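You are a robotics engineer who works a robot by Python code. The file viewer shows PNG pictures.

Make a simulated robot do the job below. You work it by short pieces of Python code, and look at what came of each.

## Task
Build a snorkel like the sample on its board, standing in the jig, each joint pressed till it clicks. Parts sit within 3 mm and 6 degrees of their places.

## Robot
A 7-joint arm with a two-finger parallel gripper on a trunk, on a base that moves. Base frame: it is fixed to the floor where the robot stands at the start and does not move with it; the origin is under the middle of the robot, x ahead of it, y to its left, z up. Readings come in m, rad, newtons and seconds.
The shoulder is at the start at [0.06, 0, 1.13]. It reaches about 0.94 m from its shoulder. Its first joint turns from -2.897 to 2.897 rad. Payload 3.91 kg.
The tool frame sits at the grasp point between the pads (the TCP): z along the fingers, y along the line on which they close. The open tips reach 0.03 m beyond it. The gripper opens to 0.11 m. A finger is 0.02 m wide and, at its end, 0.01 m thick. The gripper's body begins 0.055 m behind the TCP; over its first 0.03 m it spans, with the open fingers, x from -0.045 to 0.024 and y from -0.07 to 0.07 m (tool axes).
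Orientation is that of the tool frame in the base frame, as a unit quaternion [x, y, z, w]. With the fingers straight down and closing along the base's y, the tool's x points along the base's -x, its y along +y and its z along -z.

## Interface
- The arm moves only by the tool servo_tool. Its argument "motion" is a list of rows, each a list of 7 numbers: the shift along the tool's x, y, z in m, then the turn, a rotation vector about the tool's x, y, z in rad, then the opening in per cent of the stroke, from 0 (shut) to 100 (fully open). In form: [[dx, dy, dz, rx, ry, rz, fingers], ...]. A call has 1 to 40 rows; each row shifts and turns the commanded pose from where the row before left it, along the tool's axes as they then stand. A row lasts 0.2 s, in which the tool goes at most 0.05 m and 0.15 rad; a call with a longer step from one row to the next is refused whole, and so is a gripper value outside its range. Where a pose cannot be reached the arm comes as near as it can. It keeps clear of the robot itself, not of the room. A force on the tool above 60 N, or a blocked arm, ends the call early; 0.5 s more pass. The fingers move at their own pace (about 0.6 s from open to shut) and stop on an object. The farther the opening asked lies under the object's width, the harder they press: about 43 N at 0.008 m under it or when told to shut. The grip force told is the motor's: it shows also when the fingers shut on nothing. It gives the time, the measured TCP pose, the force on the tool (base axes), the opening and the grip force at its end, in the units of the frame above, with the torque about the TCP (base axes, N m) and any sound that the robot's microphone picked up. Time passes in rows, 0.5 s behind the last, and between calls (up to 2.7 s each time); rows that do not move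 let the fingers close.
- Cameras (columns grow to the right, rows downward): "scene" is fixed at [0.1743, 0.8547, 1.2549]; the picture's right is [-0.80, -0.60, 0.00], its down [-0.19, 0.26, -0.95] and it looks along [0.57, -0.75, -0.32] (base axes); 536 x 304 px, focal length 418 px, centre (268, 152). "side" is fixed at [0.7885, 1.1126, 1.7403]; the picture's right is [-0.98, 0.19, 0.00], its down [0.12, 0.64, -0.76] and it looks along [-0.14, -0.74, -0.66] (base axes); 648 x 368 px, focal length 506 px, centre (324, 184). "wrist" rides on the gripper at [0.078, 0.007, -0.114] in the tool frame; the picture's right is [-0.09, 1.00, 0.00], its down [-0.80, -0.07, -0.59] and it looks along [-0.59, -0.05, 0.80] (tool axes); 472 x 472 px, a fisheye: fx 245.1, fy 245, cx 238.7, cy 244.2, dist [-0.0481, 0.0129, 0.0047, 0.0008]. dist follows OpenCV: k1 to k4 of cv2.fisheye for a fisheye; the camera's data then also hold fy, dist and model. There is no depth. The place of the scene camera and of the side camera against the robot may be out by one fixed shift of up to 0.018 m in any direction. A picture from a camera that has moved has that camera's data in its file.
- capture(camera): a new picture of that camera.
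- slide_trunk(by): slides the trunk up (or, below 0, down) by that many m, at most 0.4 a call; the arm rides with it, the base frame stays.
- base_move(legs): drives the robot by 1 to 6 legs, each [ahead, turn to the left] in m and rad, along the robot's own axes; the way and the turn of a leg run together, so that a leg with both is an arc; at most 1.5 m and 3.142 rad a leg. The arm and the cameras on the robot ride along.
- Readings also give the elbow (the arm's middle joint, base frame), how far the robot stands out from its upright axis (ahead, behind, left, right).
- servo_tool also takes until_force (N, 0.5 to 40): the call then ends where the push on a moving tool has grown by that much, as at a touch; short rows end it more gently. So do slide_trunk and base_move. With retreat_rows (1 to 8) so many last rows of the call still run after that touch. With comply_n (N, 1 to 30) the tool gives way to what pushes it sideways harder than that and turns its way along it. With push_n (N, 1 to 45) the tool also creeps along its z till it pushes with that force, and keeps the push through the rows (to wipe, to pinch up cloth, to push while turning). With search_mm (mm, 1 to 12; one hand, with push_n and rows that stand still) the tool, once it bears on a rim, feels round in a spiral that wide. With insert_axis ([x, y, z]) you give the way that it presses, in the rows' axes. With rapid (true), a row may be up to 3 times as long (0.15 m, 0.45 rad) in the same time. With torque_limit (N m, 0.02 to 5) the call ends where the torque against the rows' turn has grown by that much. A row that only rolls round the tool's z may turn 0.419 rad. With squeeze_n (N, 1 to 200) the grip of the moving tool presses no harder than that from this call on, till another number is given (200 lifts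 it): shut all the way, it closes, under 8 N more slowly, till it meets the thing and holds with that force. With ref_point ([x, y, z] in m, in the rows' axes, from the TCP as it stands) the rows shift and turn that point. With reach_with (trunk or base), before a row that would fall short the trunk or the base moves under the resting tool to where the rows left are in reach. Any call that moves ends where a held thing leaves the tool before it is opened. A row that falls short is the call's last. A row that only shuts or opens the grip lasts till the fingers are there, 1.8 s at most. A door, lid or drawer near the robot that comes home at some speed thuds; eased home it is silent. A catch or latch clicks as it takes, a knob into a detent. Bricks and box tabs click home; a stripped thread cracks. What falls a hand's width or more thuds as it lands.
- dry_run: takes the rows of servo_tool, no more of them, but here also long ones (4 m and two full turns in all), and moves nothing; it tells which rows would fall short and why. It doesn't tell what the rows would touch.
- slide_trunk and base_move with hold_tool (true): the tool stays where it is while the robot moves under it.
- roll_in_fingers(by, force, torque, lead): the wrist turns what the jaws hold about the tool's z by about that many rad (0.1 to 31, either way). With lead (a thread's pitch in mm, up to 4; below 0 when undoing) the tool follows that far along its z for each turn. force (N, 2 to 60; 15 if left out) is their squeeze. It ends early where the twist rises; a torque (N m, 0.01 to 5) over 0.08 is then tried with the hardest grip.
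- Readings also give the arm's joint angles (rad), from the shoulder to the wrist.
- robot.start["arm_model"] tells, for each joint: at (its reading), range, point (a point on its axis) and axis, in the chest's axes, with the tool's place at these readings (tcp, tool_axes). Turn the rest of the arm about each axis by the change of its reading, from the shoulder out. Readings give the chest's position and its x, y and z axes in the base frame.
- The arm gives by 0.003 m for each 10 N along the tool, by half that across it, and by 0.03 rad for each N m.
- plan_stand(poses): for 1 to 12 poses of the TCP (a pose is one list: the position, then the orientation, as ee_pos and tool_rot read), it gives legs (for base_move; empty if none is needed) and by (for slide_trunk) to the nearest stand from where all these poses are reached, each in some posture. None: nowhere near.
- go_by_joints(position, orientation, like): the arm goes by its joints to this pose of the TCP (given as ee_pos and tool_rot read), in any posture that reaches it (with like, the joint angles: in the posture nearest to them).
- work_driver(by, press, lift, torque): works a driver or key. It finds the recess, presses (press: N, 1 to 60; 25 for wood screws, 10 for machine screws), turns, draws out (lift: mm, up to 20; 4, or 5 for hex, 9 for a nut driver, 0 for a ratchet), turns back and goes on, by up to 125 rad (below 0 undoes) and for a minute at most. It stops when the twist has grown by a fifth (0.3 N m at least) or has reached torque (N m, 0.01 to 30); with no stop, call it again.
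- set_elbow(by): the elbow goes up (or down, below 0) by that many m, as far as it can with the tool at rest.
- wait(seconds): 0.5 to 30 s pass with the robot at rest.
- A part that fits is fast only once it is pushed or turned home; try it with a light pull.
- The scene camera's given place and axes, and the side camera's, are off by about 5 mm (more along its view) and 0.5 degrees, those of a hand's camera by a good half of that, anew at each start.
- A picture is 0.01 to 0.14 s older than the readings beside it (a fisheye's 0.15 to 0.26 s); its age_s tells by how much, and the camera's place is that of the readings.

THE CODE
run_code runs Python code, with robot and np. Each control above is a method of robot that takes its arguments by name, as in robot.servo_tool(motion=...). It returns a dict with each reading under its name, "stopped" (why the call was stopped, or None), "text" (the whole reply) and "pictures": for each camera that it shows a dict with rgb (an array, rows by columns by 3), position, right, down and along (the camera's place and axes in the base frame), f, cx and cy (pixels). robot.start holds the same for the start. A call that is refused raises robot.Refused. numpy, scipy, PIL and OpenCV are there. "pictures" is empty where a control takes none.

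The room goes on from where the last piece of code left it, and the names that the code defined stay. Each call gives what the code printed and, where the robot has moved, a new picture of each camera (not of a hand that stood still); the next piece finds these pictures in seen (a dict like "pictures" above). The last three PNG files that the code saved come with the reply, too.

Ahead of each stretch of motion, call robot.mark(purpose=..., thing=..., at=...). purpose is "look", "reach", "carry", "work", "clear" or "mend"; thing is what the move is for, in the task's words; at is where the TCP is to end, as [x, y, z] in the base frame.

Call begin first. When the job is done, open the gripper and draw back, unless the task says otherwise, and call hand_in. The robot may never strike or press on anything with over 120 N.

Request:
begin()

```text
The code runs in /workdir/runs/start0.
clock: 0.0
ee_pos: [0.4445, -0.1642, 1.1311]
tool_rot: [0.0, 1.0, 0.0, 0.0]
force: [0.2, 0.2, 0.0]
ft_torque: [0.0, -0.03, 0.04]
grip_width: 0.1099
gripper_force: 0.1
joint angles: [0.349, 0.18, -0.065, 1.974, 0.014, 0.988, -0.421]
elbow: [0.156, -0.0385, 1.4969]
trunk travel left (down, up): [-0.575, 0.035]
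robot x, y, heading: [0.0005, -0.0007, -0.001]
stands out: [0.499, 0.25, 0.27, 0.258]
chest position: [0.0007, 0.0002, 1.1302]
chest axes: [[1.0, 0.0, 0.0], [0.0, 1.0, 0.0], [0.0, 0.0, 1.0]]
at 0 s; pictures: scene, wrist, side
```

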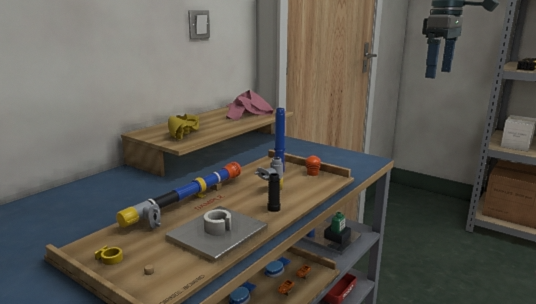

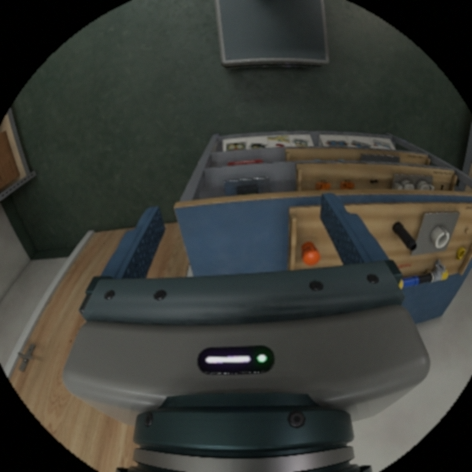

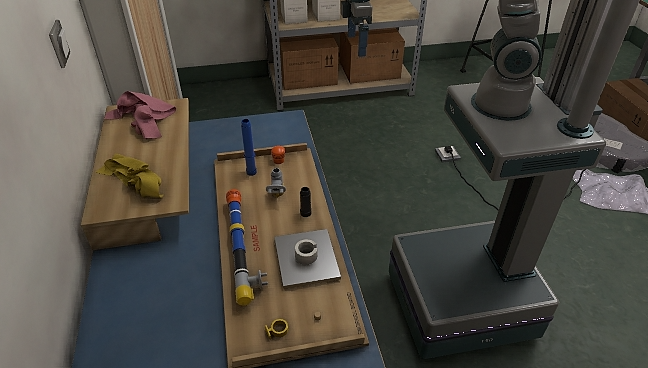

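```python
import numpy as np, cv2
from PIL import Image
print(robot.start.keys())
P=robot.start['pictures']
for k,v in P.items():
    print(k,{a:b for a,b in v.items() if a!='rgb'}, v['rgb'].shape)
print(robot.start['arm_model'])
def crop(pic,x0,y0,x1,y1,s,name):
    im=Image.fromarray(pic['rgb'][y0:y1,x0:x1]).resize(((x1-x0)*s,(y1-y0)*s),Image.BICUBIC); im.save(name)
crop(P['scene'],30,90,370,304,4,'a.png')
crop(P['side'],190,100,390,368,5,'b.png')
crop(P['wrist'],280,170,472,320,6,'c.png')
```

```text
dict_keys(['stopped', 'text', 'clock', 'ee_pos', 'tool_rot', 'force', 'ft_torque', 'grip_width', 'gripper_force', 'joint angles', 'elbow', 'trunk travel left (down, up)', 'robot x, y, heading', 'stands out', 'chest position', 'chest axes', 'pictures', 'arm_model'])
scene {'position': array([0.1743, 0.8547, 1.2549]), 'right': array([-0.7969, -0.6042,  0.    ]), 'down': array([-0.1949,  0.2571, -0.9465]), 'along': array([ 0.5719, -0.7542, -0.3226]), 'f': 417.6, 'cx': 268.0, 'cy': 152.0, 'age_s': 0.082} (304, 536, 3)
wrist {'position': array([ 0.3655, -0.1588,  1.2451]), 'right': array([8.570e-02, 9.963e-01, 9.000e-04]), 'down': array([ 0.8009, -0.0694,  0.5947]), 'along': array([ 0.5926, -0.0503, -0.8039]), 'f': 245.1, 'cx': 238.7, 'cy': 244.2, 'fy': 245.0, 'dist': array([-0.0481,  0.0129,  0.0047,  0.0008]), 'model': 'fisheye', 'age_s': 0.217} (472, 472, 3)
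side {'position': array([0.7885, 1.1126, 1.7403]), 'right': array([-0.9821,  0.1882,  0.    ]), 'down': array([ 0.1234,  0.644 , -0.755 ]), 'along': array([-0.1421, -0.7415, -0.6557]), 'f': 505.5, 'cx': 324.0, 'cy': 184.0, 'age_s': 0.094} (368, 648, 3)
{'at': [0.34994, 0.17907, -0.06423, 1.97449, 0.01361, 0.98855, -0.42045], 'range': [[-2.86234, 2.86234], [-1.46608, 2.05949], [-2.56563, 2.56563], [0.03491, 2.56563], [-2.86234, 2.86234], [-2.00713, 2.00713], [-3.00197, 3.00197]], 'point': [[0.06, 0.0, -0.1599], [0.06, 0.0, 0.0001], [0.079, -0.007, 0.1122], [0.1576, -0.0382, 0.3673], [0.2622, -0.0844, 0.3372], [0.4436, -0.1656, 0.2064], [0.4436, -0.1656, 0.1364]], 'axis': [[0.0, 0.0, -1.0], [0.3428, 0.9394, 0.0], [0.1673, -0.0611, 0.984], [0.4013, 0.9159, -0.0114], [0.7624, -0.3409, -0.55], [0.4082, 0.9129, 0.0], [0.0, 0.0, -1.0]], 'slides': [False, False, False, False, False, False, False], 'tcp': [0.4436, -0.1656, 0.0014], 'tool_axes': [[-1.0, 0.0001, 0.0], [0.0001, 1.0, 0.0], [0.0, 0.0, -1.0]]}
at 0 s; pictures: a.png, b.png, c.png
```

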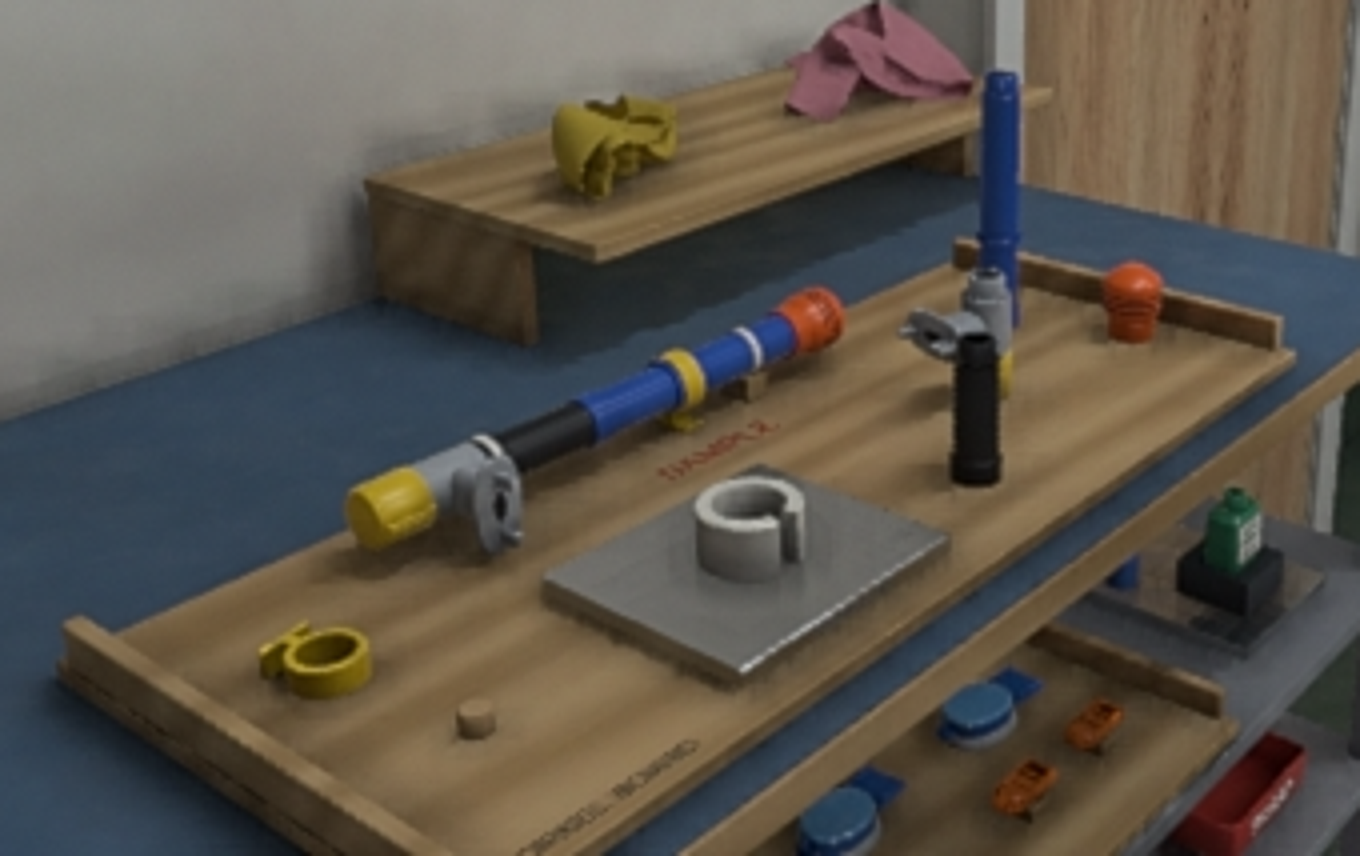

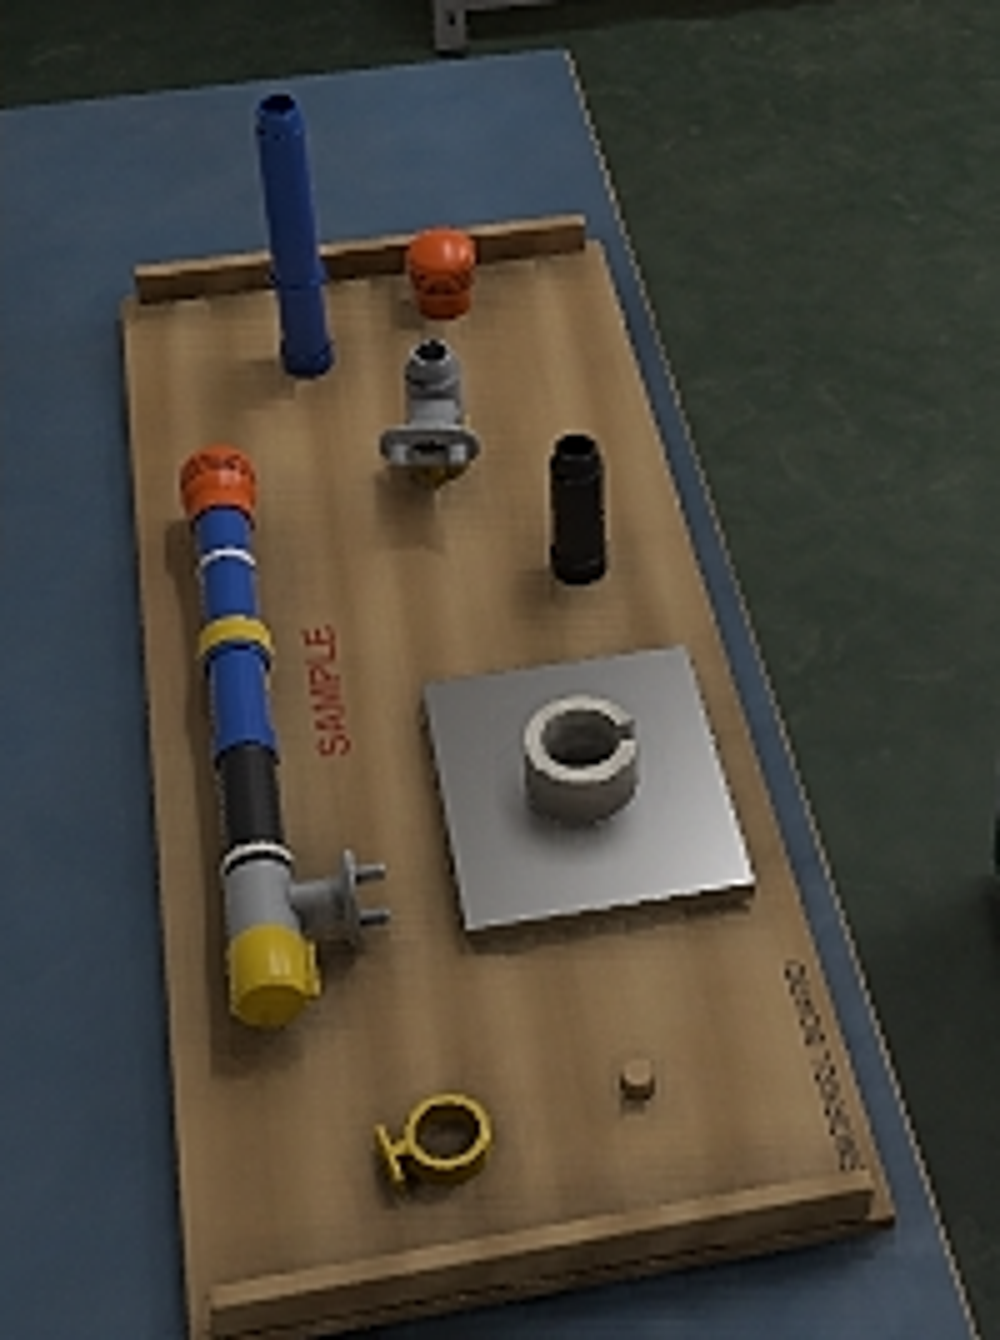

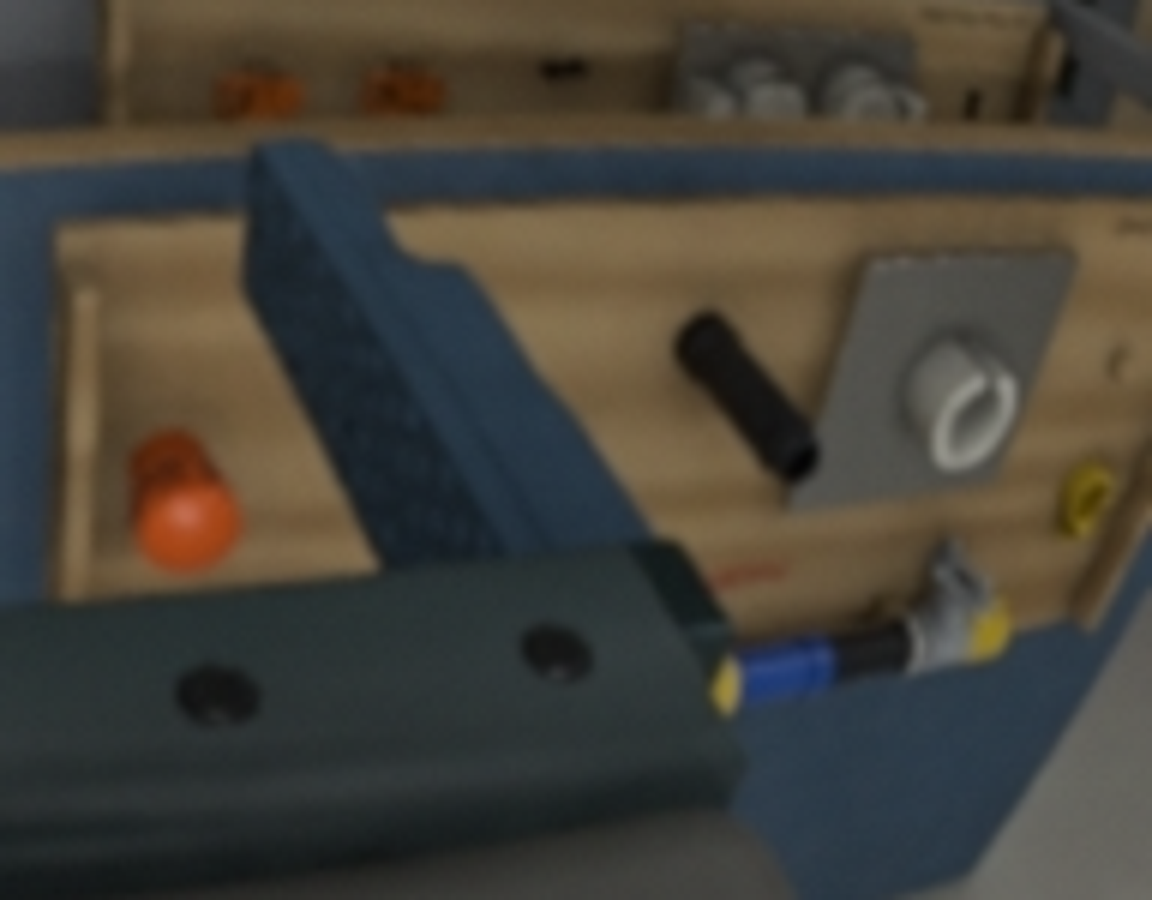

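```python
def avg(cam,n=8):
    L=[]
    for i in range(n):
        r=robot.capture(camera=cam)
        p=r['pictures'][cam]; L.append(p['rgb'].astype(float))
    q=dict(p); q['rgb']=np.clip(np.mean(L,0),0,255).astype(np.uint8); q['f32']=np.mean(L,0)
    return q
SC=avg('scene',12); SD=avg('side',12); W0=avg('wrist',6)
def crop(pic,x0,y0,x1,y1,s,name,gain=1.0,grid=0,gamma=1.0):
    a=pic.get('f32',pic['rgb'])[y0:y1,x0:x1].astype(np.float32)
    a=255*(np.clip(a*gain/255,0,1))**gamma
    a=cv2.resize(a,None,fx=s,fy=s,interpolation=cv2.INTER_CUBIC)
    a=np.clip(a,0,255).astype(np.uint8).copy()
    if grid:
        for x in range((x0//grid+1)*grid,x1,grid):
            X=int((x-x0+0.5)*s); cv2.line(a,(X,0),(X,8),(255,255,0),1); cv2.putText(a,str(x),(X-12,22),0,0.4,(255,255,0),1)
        for y in range((y0//grid+1)*grid,y1,grid):
            Y=int((y-y0+0.5)*s); cv2.line(a,(0,Y),(8,Y),(255,255,0),1); cv2.putText(a,str(y),(10,Y+4),0,0.4,(255,255,0),1)
    if name: Image.fromarray(a).save(name)
    return a
crop(SC,105,150,255,245,9,'a.png',1.3,10,0.8)
crop(SC,240,100,335,220,9,'b.png',1.3,10,0.8)
crop(SD,215,110,330,230,9,'c.png',1.3,10,0.8)
```

```text
at 0 s; pictures: a.png, b.png, c.png
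```

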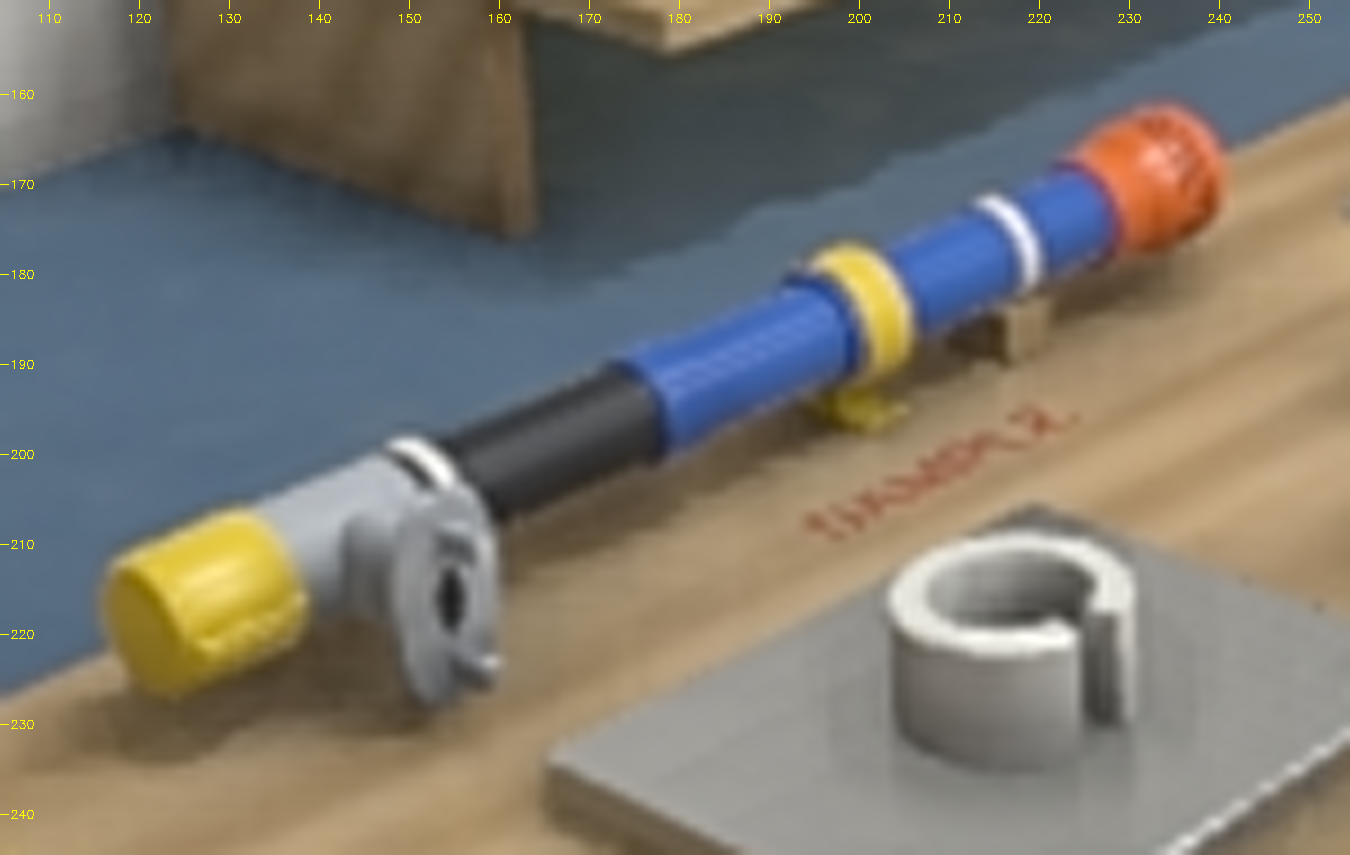

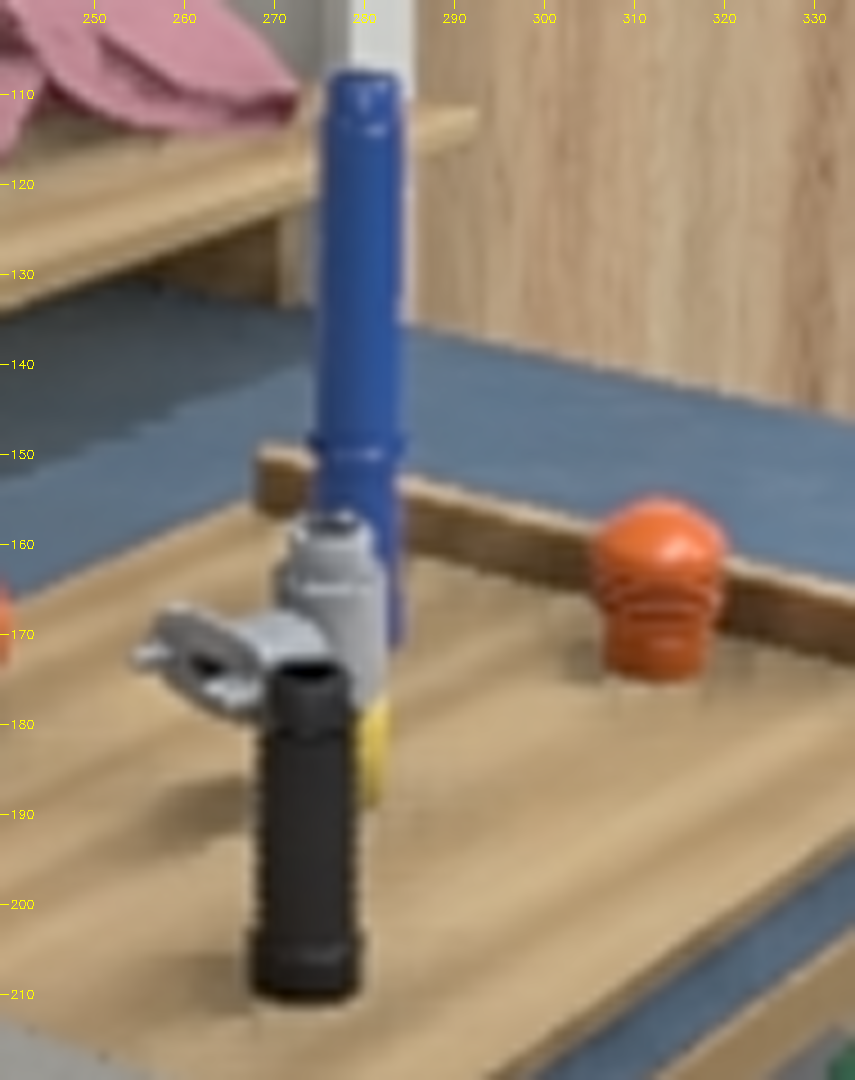

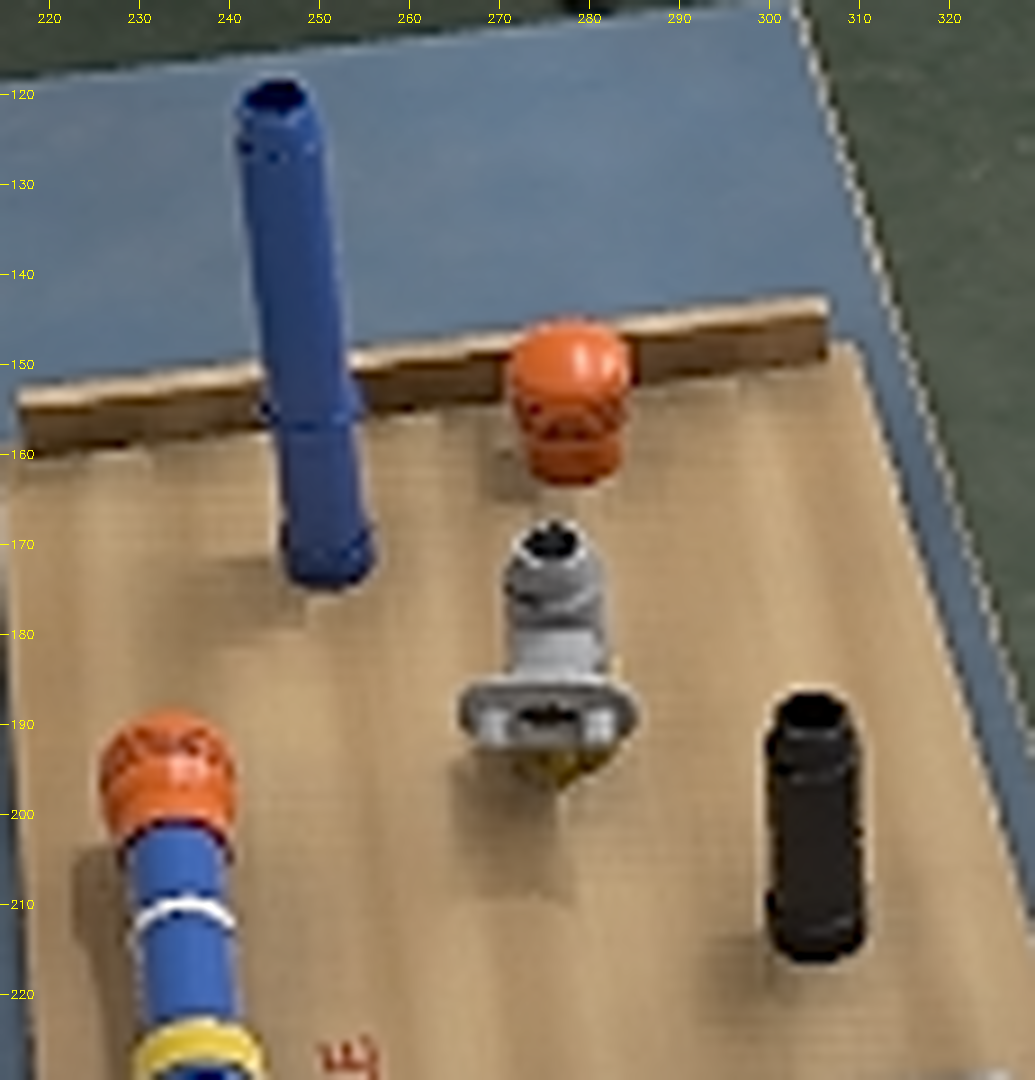

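```python
crop(SD,215,185,350,315,9,'a.png',1.2,10,0.85)
crop(SD,220,290,375,368,8,'b.png',1.2,10,0.85)
crop(SC,40,195,280,304,6,'c.png',1.3,10,0.8)
```

```text
at 0 s; pictures: a.png, b.png, c.png
```

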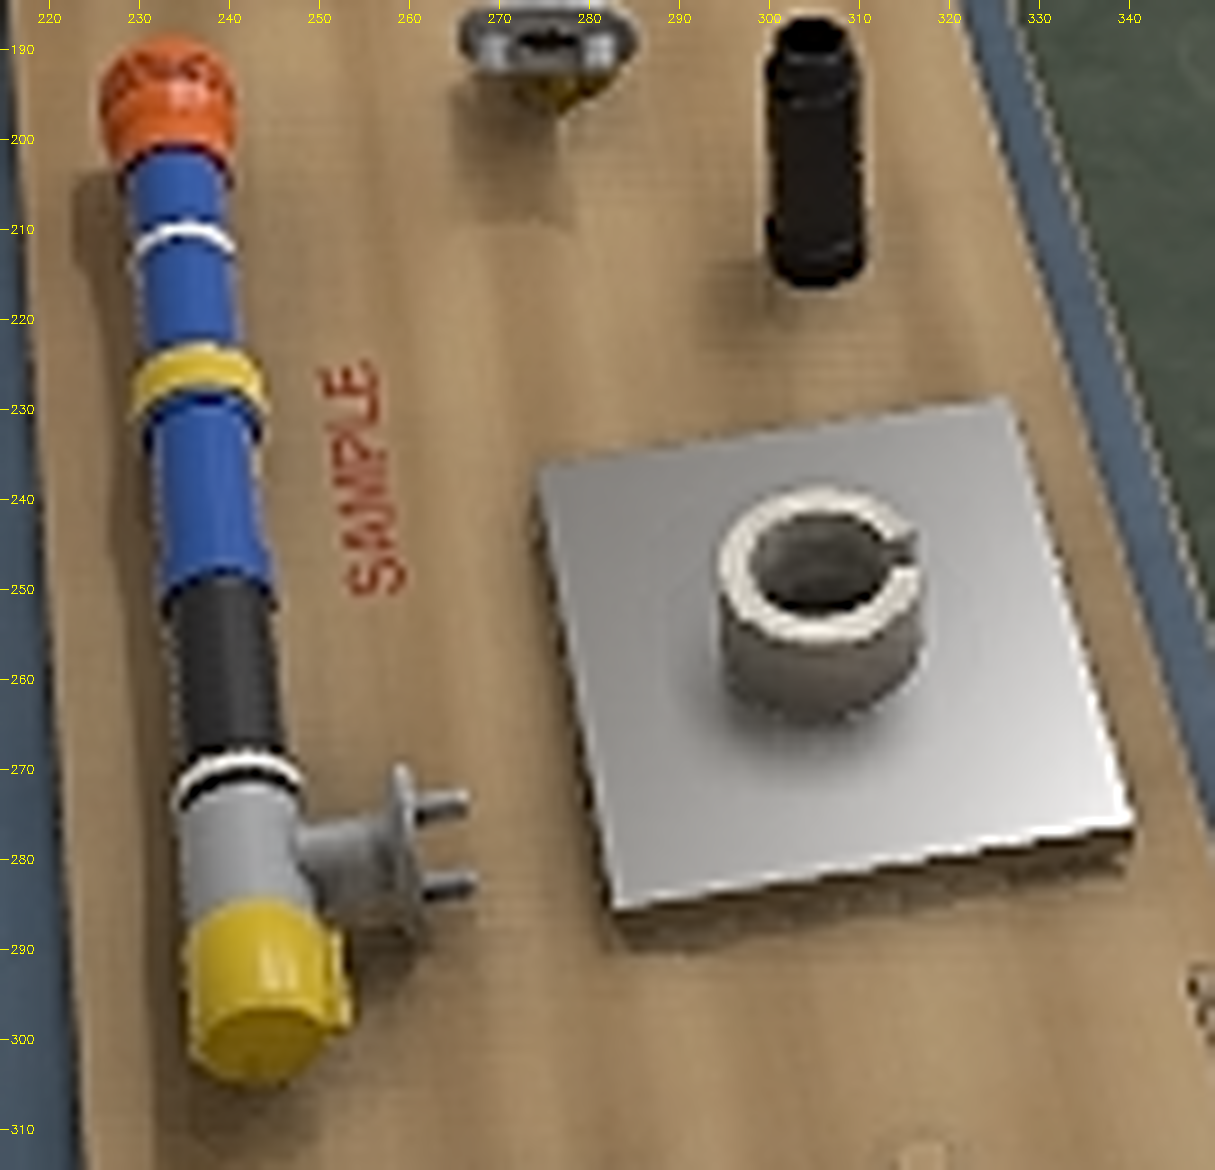

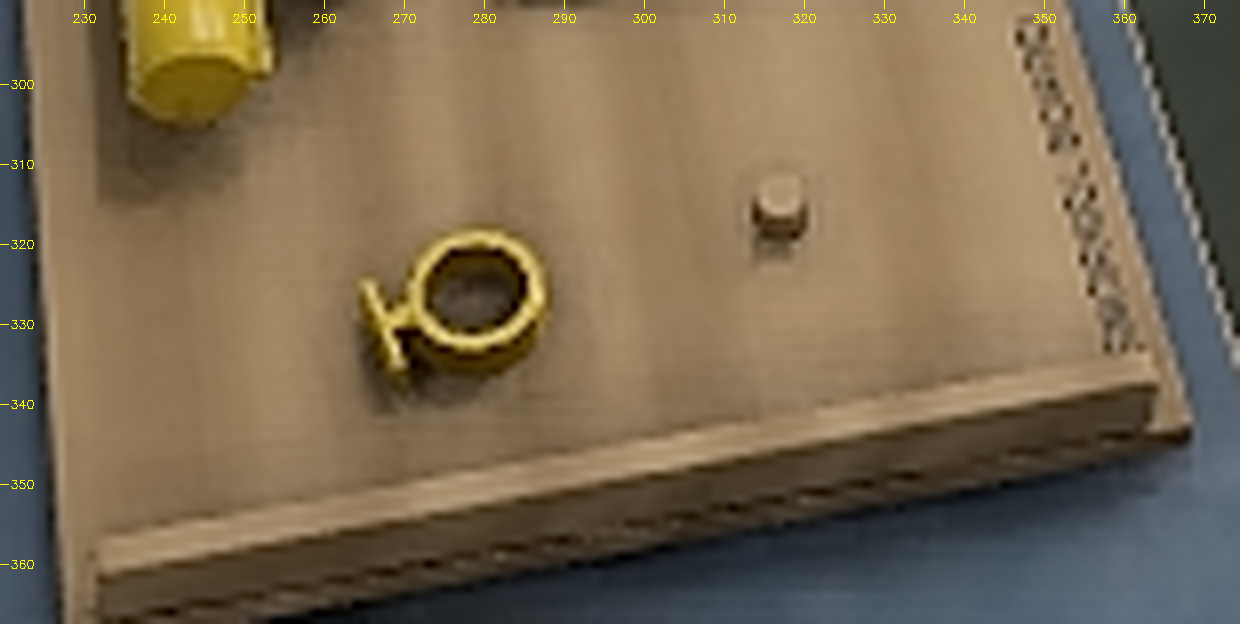

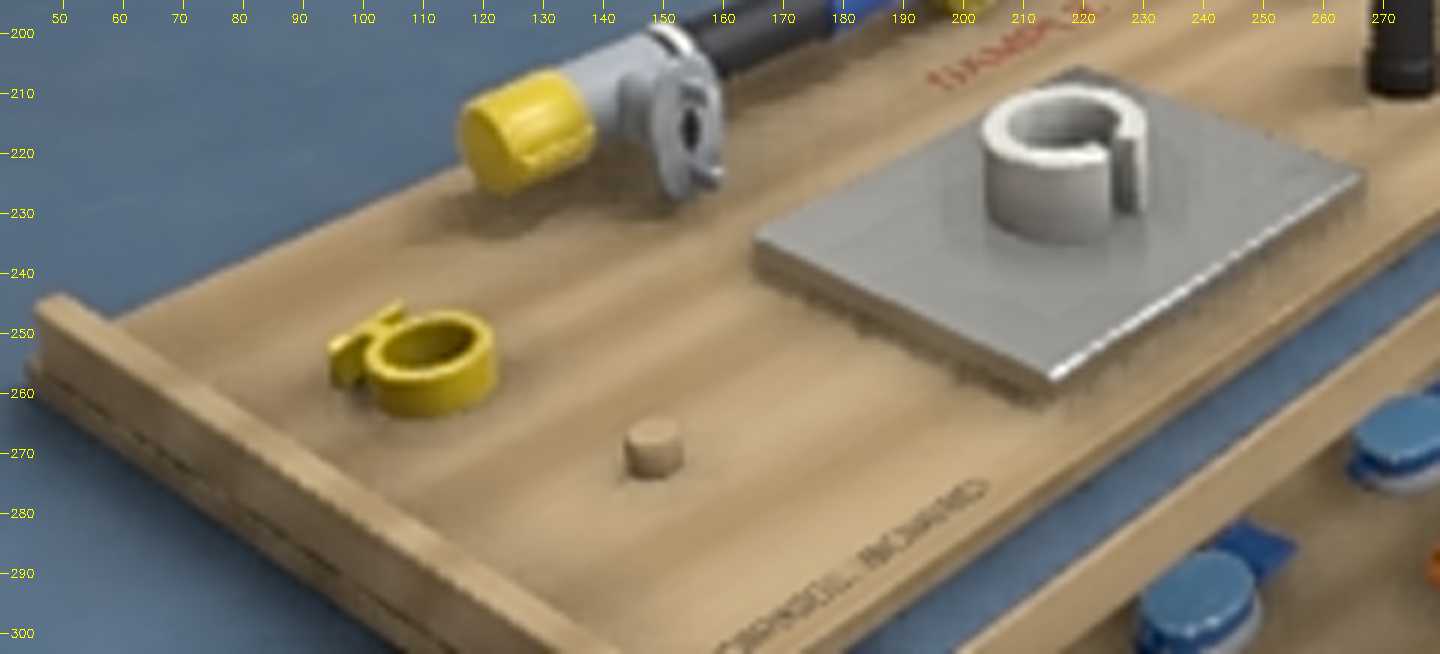

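```python
from scipy.spatial.transform import Rotation as Rot
from scipy.optimize import least_squares
def camR(p):
    M=np.array([p['right'],p['down'],p['along']]); u,s,vt=np.linalg.svd(M); return u@vt
def proj(p,X):
    X=np.atleast_2d(np.asarray(X,float)); c=(X-p['position'])@camR(p).T
    if p.get('model')=='fisheye':
        r=np.hypot(c[:,0],c[:,1]); th=np.arctan2(r,c[:,2]); k=p['dist']
        td=th*(1+k[0]*th**2+k[1]*th**4+k[2]*th**6+k[3]*th**8); s=td/np.maximum(r,1e-12)
        return np.stack([p['f']*c[:,0]*s+p['cx'],p['fy']*c[:,1]*s+p['cy']],1)
    return np.stack([p['f']*c[:,0]/c[:,2]+p['cx'],p['f']*c[:,1]/c[:,2]+p['cy']],1)
def ray(p,uv):
    u,v=uv
    if p.get('model')=='fisheye':
        x=(u-p['cx'])/p['f']; y=(v-p['cy'])/p['fy']; td=np.hypot(x,y); k=p['dist']; th=td
        for i in range(20): th=td/(1+k[0]*th**2+k[1]*th**4+k[2]*th**6+k[3]*th**8)
        d=np.array([x/td*np.sin(th),y/td*np.sin(th),np.cos(th)])
    else:
        d=np.array([(u-p['cx'])/p['f'],(v-p['cy'])/p['f'],1]); d/=np.linalg.norm(d)
    return camR(p).T@d
def tri(obs):
    A=np.zeros((3,3)); b=np.zeros(3)
    for p,uv in obs:
        d=ray(p,uv); M=np.eye(3)-np.outer(d,d); A+=M; b+=M@p['position']
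    X=np.linalg.solve(A,b)
    return X,[np.round(proj(p,X)[0]-uv,1) for p,uv in obs]
def onz(p,uv,z):
    d=ray(p,uv); return p['position']+d*(z-p['position'][2])/d[2]
def px(x0,y0,s,X,Y): return (x0+X/s-0.5,y0+Y/s-0.5)
a1=lambda X,Y:px(105,150,9,X,Y); b1=lambda X,Y:px(240,100,9,X,Y); c1=lambda X,Y:px(215,110,9,X,Y)
a2=lambda X,Y:px(215,185,9,X,Y); b2=lambda X,Y:px(220,290,8,X,Y); c2=lambda X,Y:px(40,195,6,X,Y)
pts={
'jigtop':(a1(1012,592),a2(820,565)),
'plate_fl':(c2(755,237),a2(613,908)),
'plate_nl':(c2(1052,378),a2(1135,822)),
'plate_nr':(c2(1366,175),a2(1005,396)),
'plate_fr':(c2(1080,66),a2(538,466)),
'peg':(c2(653,432),b2(781,192)),
'cliptop':(c2(430,346),b2(478,288)),
'barreltop':(b1(364,76),c1(275,97)),
'bodytop':(b1(331,525),c1(552,542)),
'flextop':(b1(308,670),c1(811,712)),
'cap':(b1(660,550),c1(570,368)),
'samplebot':(a1(148,630),a2(257,1045)),
'rail_r':(b1(258,450),c1(18,400)),
}
for k,(a,b) in pts.items():
    X,e=tri([(SC,a),(SD,b)]); print(k,np.round(X,4),e, np.round(proj(W0,X)[0],1))
crop(W0,280,190,472,300,7,'a.png',1.3,10,0.8)
```

```text
jigtop [0.6838 0.3461 0.8826] [array([-0.8,  1. ]), array([ 0.1, -1. ])] [444.3 245.9]
plate_fl [0.7475 0.4205 0.8542] [array([-0.8,  1. ]), array([ 0. , -1.1])] [446.7 255.5]
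plate_nl [0.6184 0.4202 0.8546] [array([-0.5,  0.6]), array([ 0. , -0.6])] [462.3 218.1]
plate_nr [0.6213 0.2696 0.8526] [array([-0.5,  0.7]), array([ 0.1, -0.7])] [426.8 219.8]
plate_fr [0.7483 0.2727 0.8552] [array([-0.8,  1. ]), array([ 0.1, -1.1])] [413.1 261.1]
peg [0.6868 0.5061 0.8544] [array([-0.8,  1. ]), array([-0., -1.])] [469.8 237.1]
cliptop [0.7673 0.5219 0.8584] [array([-1. ,  1.1]), array([-0. , -1.2])] [463.4 258.2]
barreltop [0.7818 0.0061 1.0156] [array([-0.7,  0.9]), array([ 0.3, -1.1])] [340.1 338.3]
bodytop [0.7203 0.1053 0.9221] [array([-0.8,  0.9]), array([ 0.3, -1.1])] [375.7 278.6]
flextop [0.6605 0.1957 0.9251] [array([-0.6,  0.8]), array([ 0.2, -0.8])] [416.  254.2]
cap [ 0.7011 -0.0308  0.8798] [array([-0.7,  0.8]), array([ 0.3, -1. ])] [314.3 264.9]
samplebot [0.8338 0.456  0.8712] [array([-1.2,  1.3]), array([ 0. , -1.6])] [445.6 279.1]
rail_r [ 0.8727 -0.0642  0.8669] [array([-0.6,  0.8]), array([ 0.2, -1. ])] [292.2 312.1]
at 0 s; pictures: a.png
```

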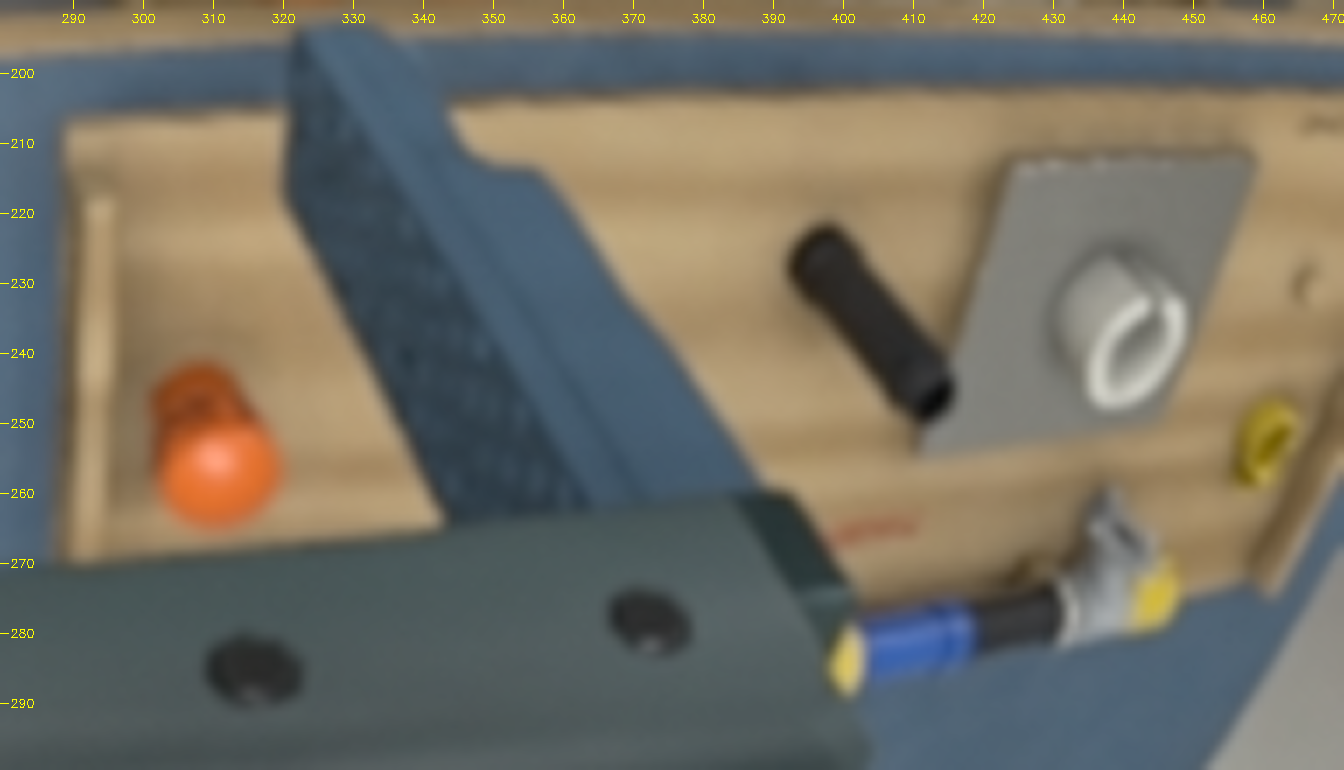

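```python
R0=Rot.from_quat(robot.start['tool_rot']).as_matrix(); p0=np.array(robot.start['ee_pos'])
print(robot.start['ee_pos'],robot.start['tool_rot'])
def draw(a,p,X,x0,y0,s,col=(255,0,0),line=False):
    uv=proj(p,X); q=((uv-[x0,y0]+0.5)*s)
    if line:
        cv2.polylines(a,[np.round(q*16).astype(np.int32)],False,col,1,cv2.LINE_AA,4)
    else:
        for u,v in q: cv2.circle(a,(int(round(u)),int(round(v))),2,col,-1)
def fingerpts(p,R,w):
    L=[]
    for s in (-1,1):
        for x in (-.01,.01):
            for y in (w/2,w/2+.01): L.append(p+R@np.array([x,s*y,.03]))
    return np.array(L)
F=fingerpts(p0,R0,0.11)
a=crop(SC,405,0,505,90,10,None,1.5,10,0.7); draw(a,SC,F,405,0,10); Image.fromarray(a).save('a.png')
a=crop(SD,335,0,395,70,14,None,1.5,10,0.7); draw(a,SD,F,335,0,14); Image.fromarray(a).save('b.png')
a=crop(W0,70,180,410,330,4,None,1.5,10,0.7); draw(a,W0,F,70,180,4); Image.fromarray(a).save('c.png')
```

```text
[0.4445, -0.1642, 1.1311] [0.0, 1.0, 0.0, 0.0]
at 0 s; pictures: a.png, b.png, c.png
```

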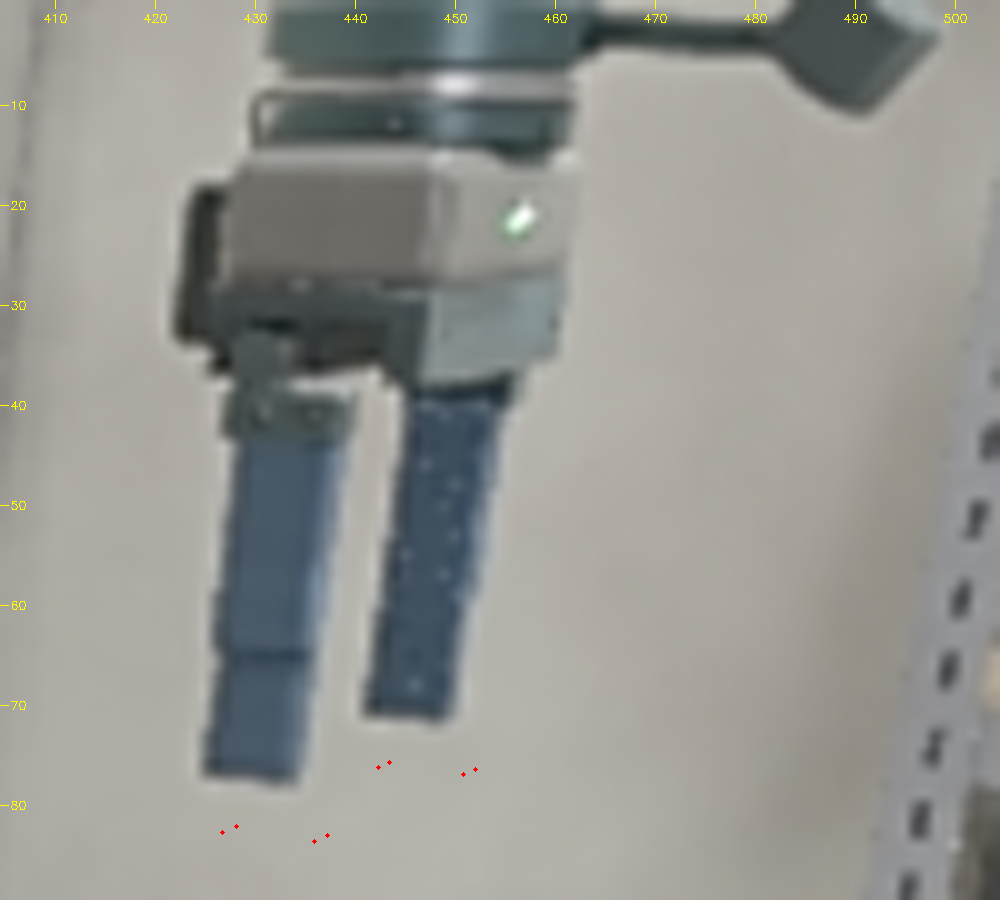

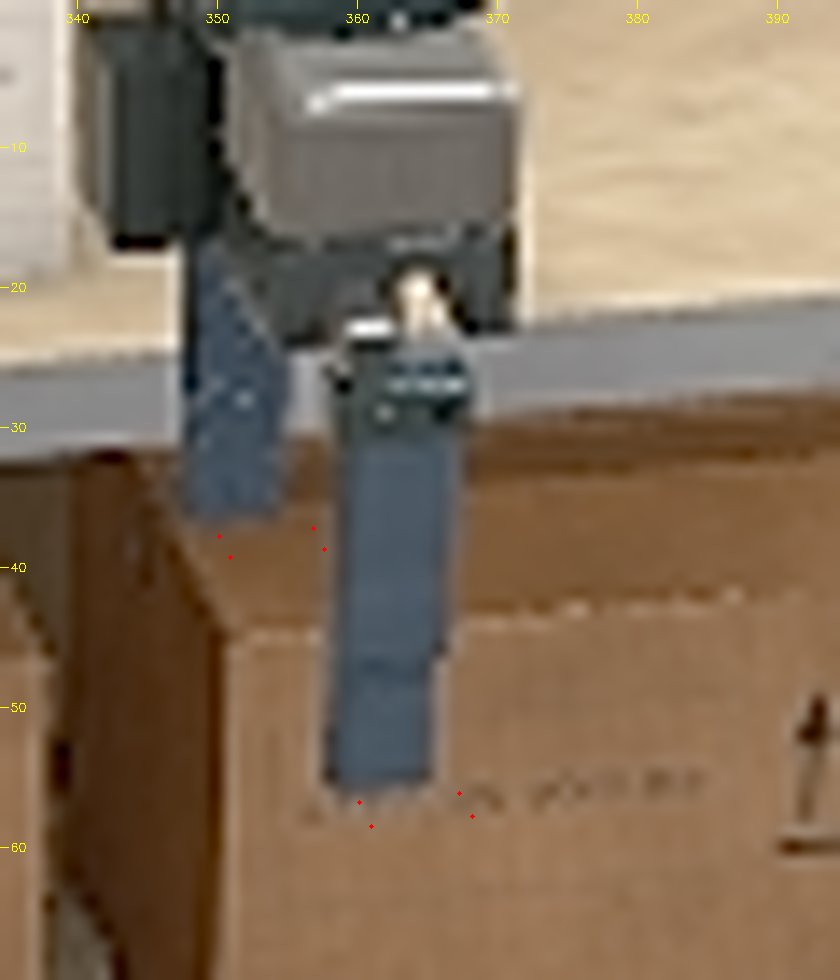

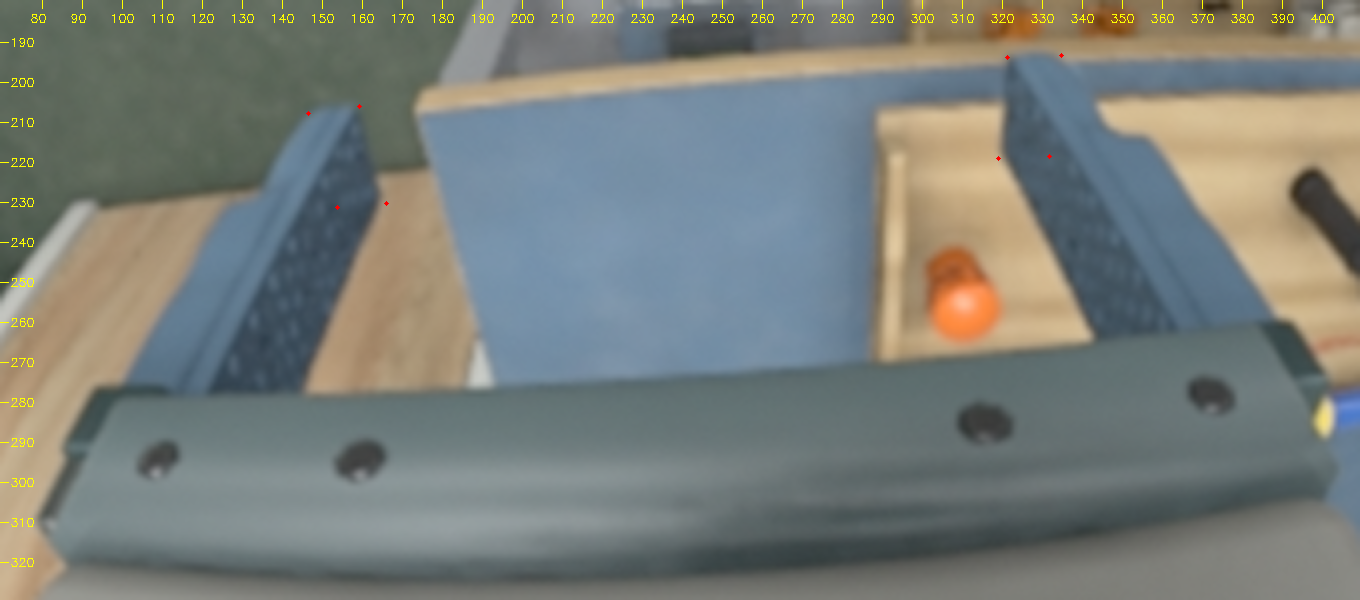

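```python
def adj(p,dp,dr):
    q=dict(p); Rm=Rot.from_rotvec(dr).as_matrix()
    q['position']=p['position']+dp
    for k in ('right','down','along'): q[k]=Rm@p[k]
    return q
w0=lambda X,Y:px(280,190,7,X,Y)
wobs={'jigtop':w0(1136,352),'plate_nl':w0(1256,155),'plate_nr':w0(1012,160),'plate_fr':w0(917,457),'cliptop':w0(1272,440),'flextop':w0(930,400),'cap':w0(218,467)}
tipP=p0+R0@[0,0.06,0.03]; tipM=p0+R0@[0,-0.06,0.03]
names=list(pts)
X0=np.array([tri([(SC,pts[k][0]),(SD,pts[k][1])])[0] for k in names])
def cams(x):
    return adj(SC,x[0:3]+x[3:6],x[6:9]),adj(SD,x[0:3]+x[9:12],x[12:15]),adj(W0,x[15:18],x[18:21])
def res(x):
    sc,sd,w=cams(x); X=x[21:].reshape(-1,3); r=[x[0:3]/.009,x[3:6]/.004,x[6:9]/.006,x[9:12]/.004,x[12:15]/.006,x[15:18]/.002,x[18:21]/.0035]
    for k,Xk in zip(names,X):
        r+=[(proj(sc,Xk)[0]-pts[k][0])/.4,(proj(sd,Xk)[0]-pts[k][1])/.4]
        if k in wobs: r.append((proj(w,Xk)[0]-wobs[k])/.6)
    r+=[(proj(sc,tipP)[0]-px(405,0,10,254,777))/.4,(proj(sc,tipM)[0]-px(405,0,10,408,714))/.4,
        (proj(sd,tipP)[0]-px(335,0,14,378,783))/.6,(proj(sd,tipM)[0]-px(335,0,14,232,510))/.6]
    zz=[X[names.index(k)][2] for k in ('plate_fl','plate_nl','plate_nr','plate_fr')]
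    r.append((np.array(zz)-np.mean(zz))/.001)
    return np.concatenate(r)
s=least_squares(res,np.r_[np.zeros(21),X0.ravel()],x_scale=.01)
print(s.cost,np.round(s.x[:21].reshape(-1,3),4))
sc,sd,w_=cams(s.x)
XX=dict(zip(names,s.x[21:].reshape(-1,3)))
for k in names: print(k,np.round(XX[k],4))
print(np.round(s.fun[21:],1))
```

```text
6.656973059397115 [[-0.0058 -0.0027 -0.0069]
 [-0.0014  0.0001 -0.0016]
 [ 0.0018  0.0077  0.0026]
 [ 0.0003 -0.0006  0.0002]
 [ 0.0013 -0.0002 -0.0023]
 [ 0.0015  0.0002  0.001 ]
 [ 0.0005 -0.0026 -0.0011]]
jigtop [0.6767 0.3421 0.8695]
plate_fl [0.7405 0.4165 0.8404]
plate_nl [0.611  0.416  0.8407]
plate_nr [0.6133 0.2662 0.8402]
plate_fr [0.7415 0.2681 0.8411]
peg [0.6796 0.5023 0.8406]
cliptop [0.7605 0.518  0.844 ]
barreltop [0.7751 0.0021 1.0028]
bodytop [0.7132 0.101  0.909 ]
flextop [0.6535 0.191  0.912 ]
cap [ 0.6937 -0.0359  0.8662]
samplebot [0.8276 0.4517 0.8566]
rail_r [ 0.8661 -0.0693  0.8526]
[-0.4 -0.1  0.  -0.3 -0.2 -0.7 -0.1 -0.2  0.1 -0.   0.6 -0.2 -0.4  0.7
  0.4  0.1  0.  -0.4  0.6  0.3 -0.3  0.7 -0.1  0.2 -0.1 -0.  -0.4 -0.4
  0.  -0.   0.   0.  -0.   0.2  0.1 -0.1 -0.1  0.5  0.2 -0.2 -0.1  0.3
 -0.1  0.2  0.  -0.2  0.3 -0.  -0.5  0.1  0.4 -0.2  0.3  0.5  0.  -0.1
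  0.1  0.6 -0.4  0.6 -0.  -0.8  0.3 -0.4 -0.1  0.5 -0.4 -0.2 -0.   0.3
 -0.  -0.7  0.3  0.1 -0.2  0.2 -0.4  0.5]
at 0 s; pictures: none, as the robot has not moved
```

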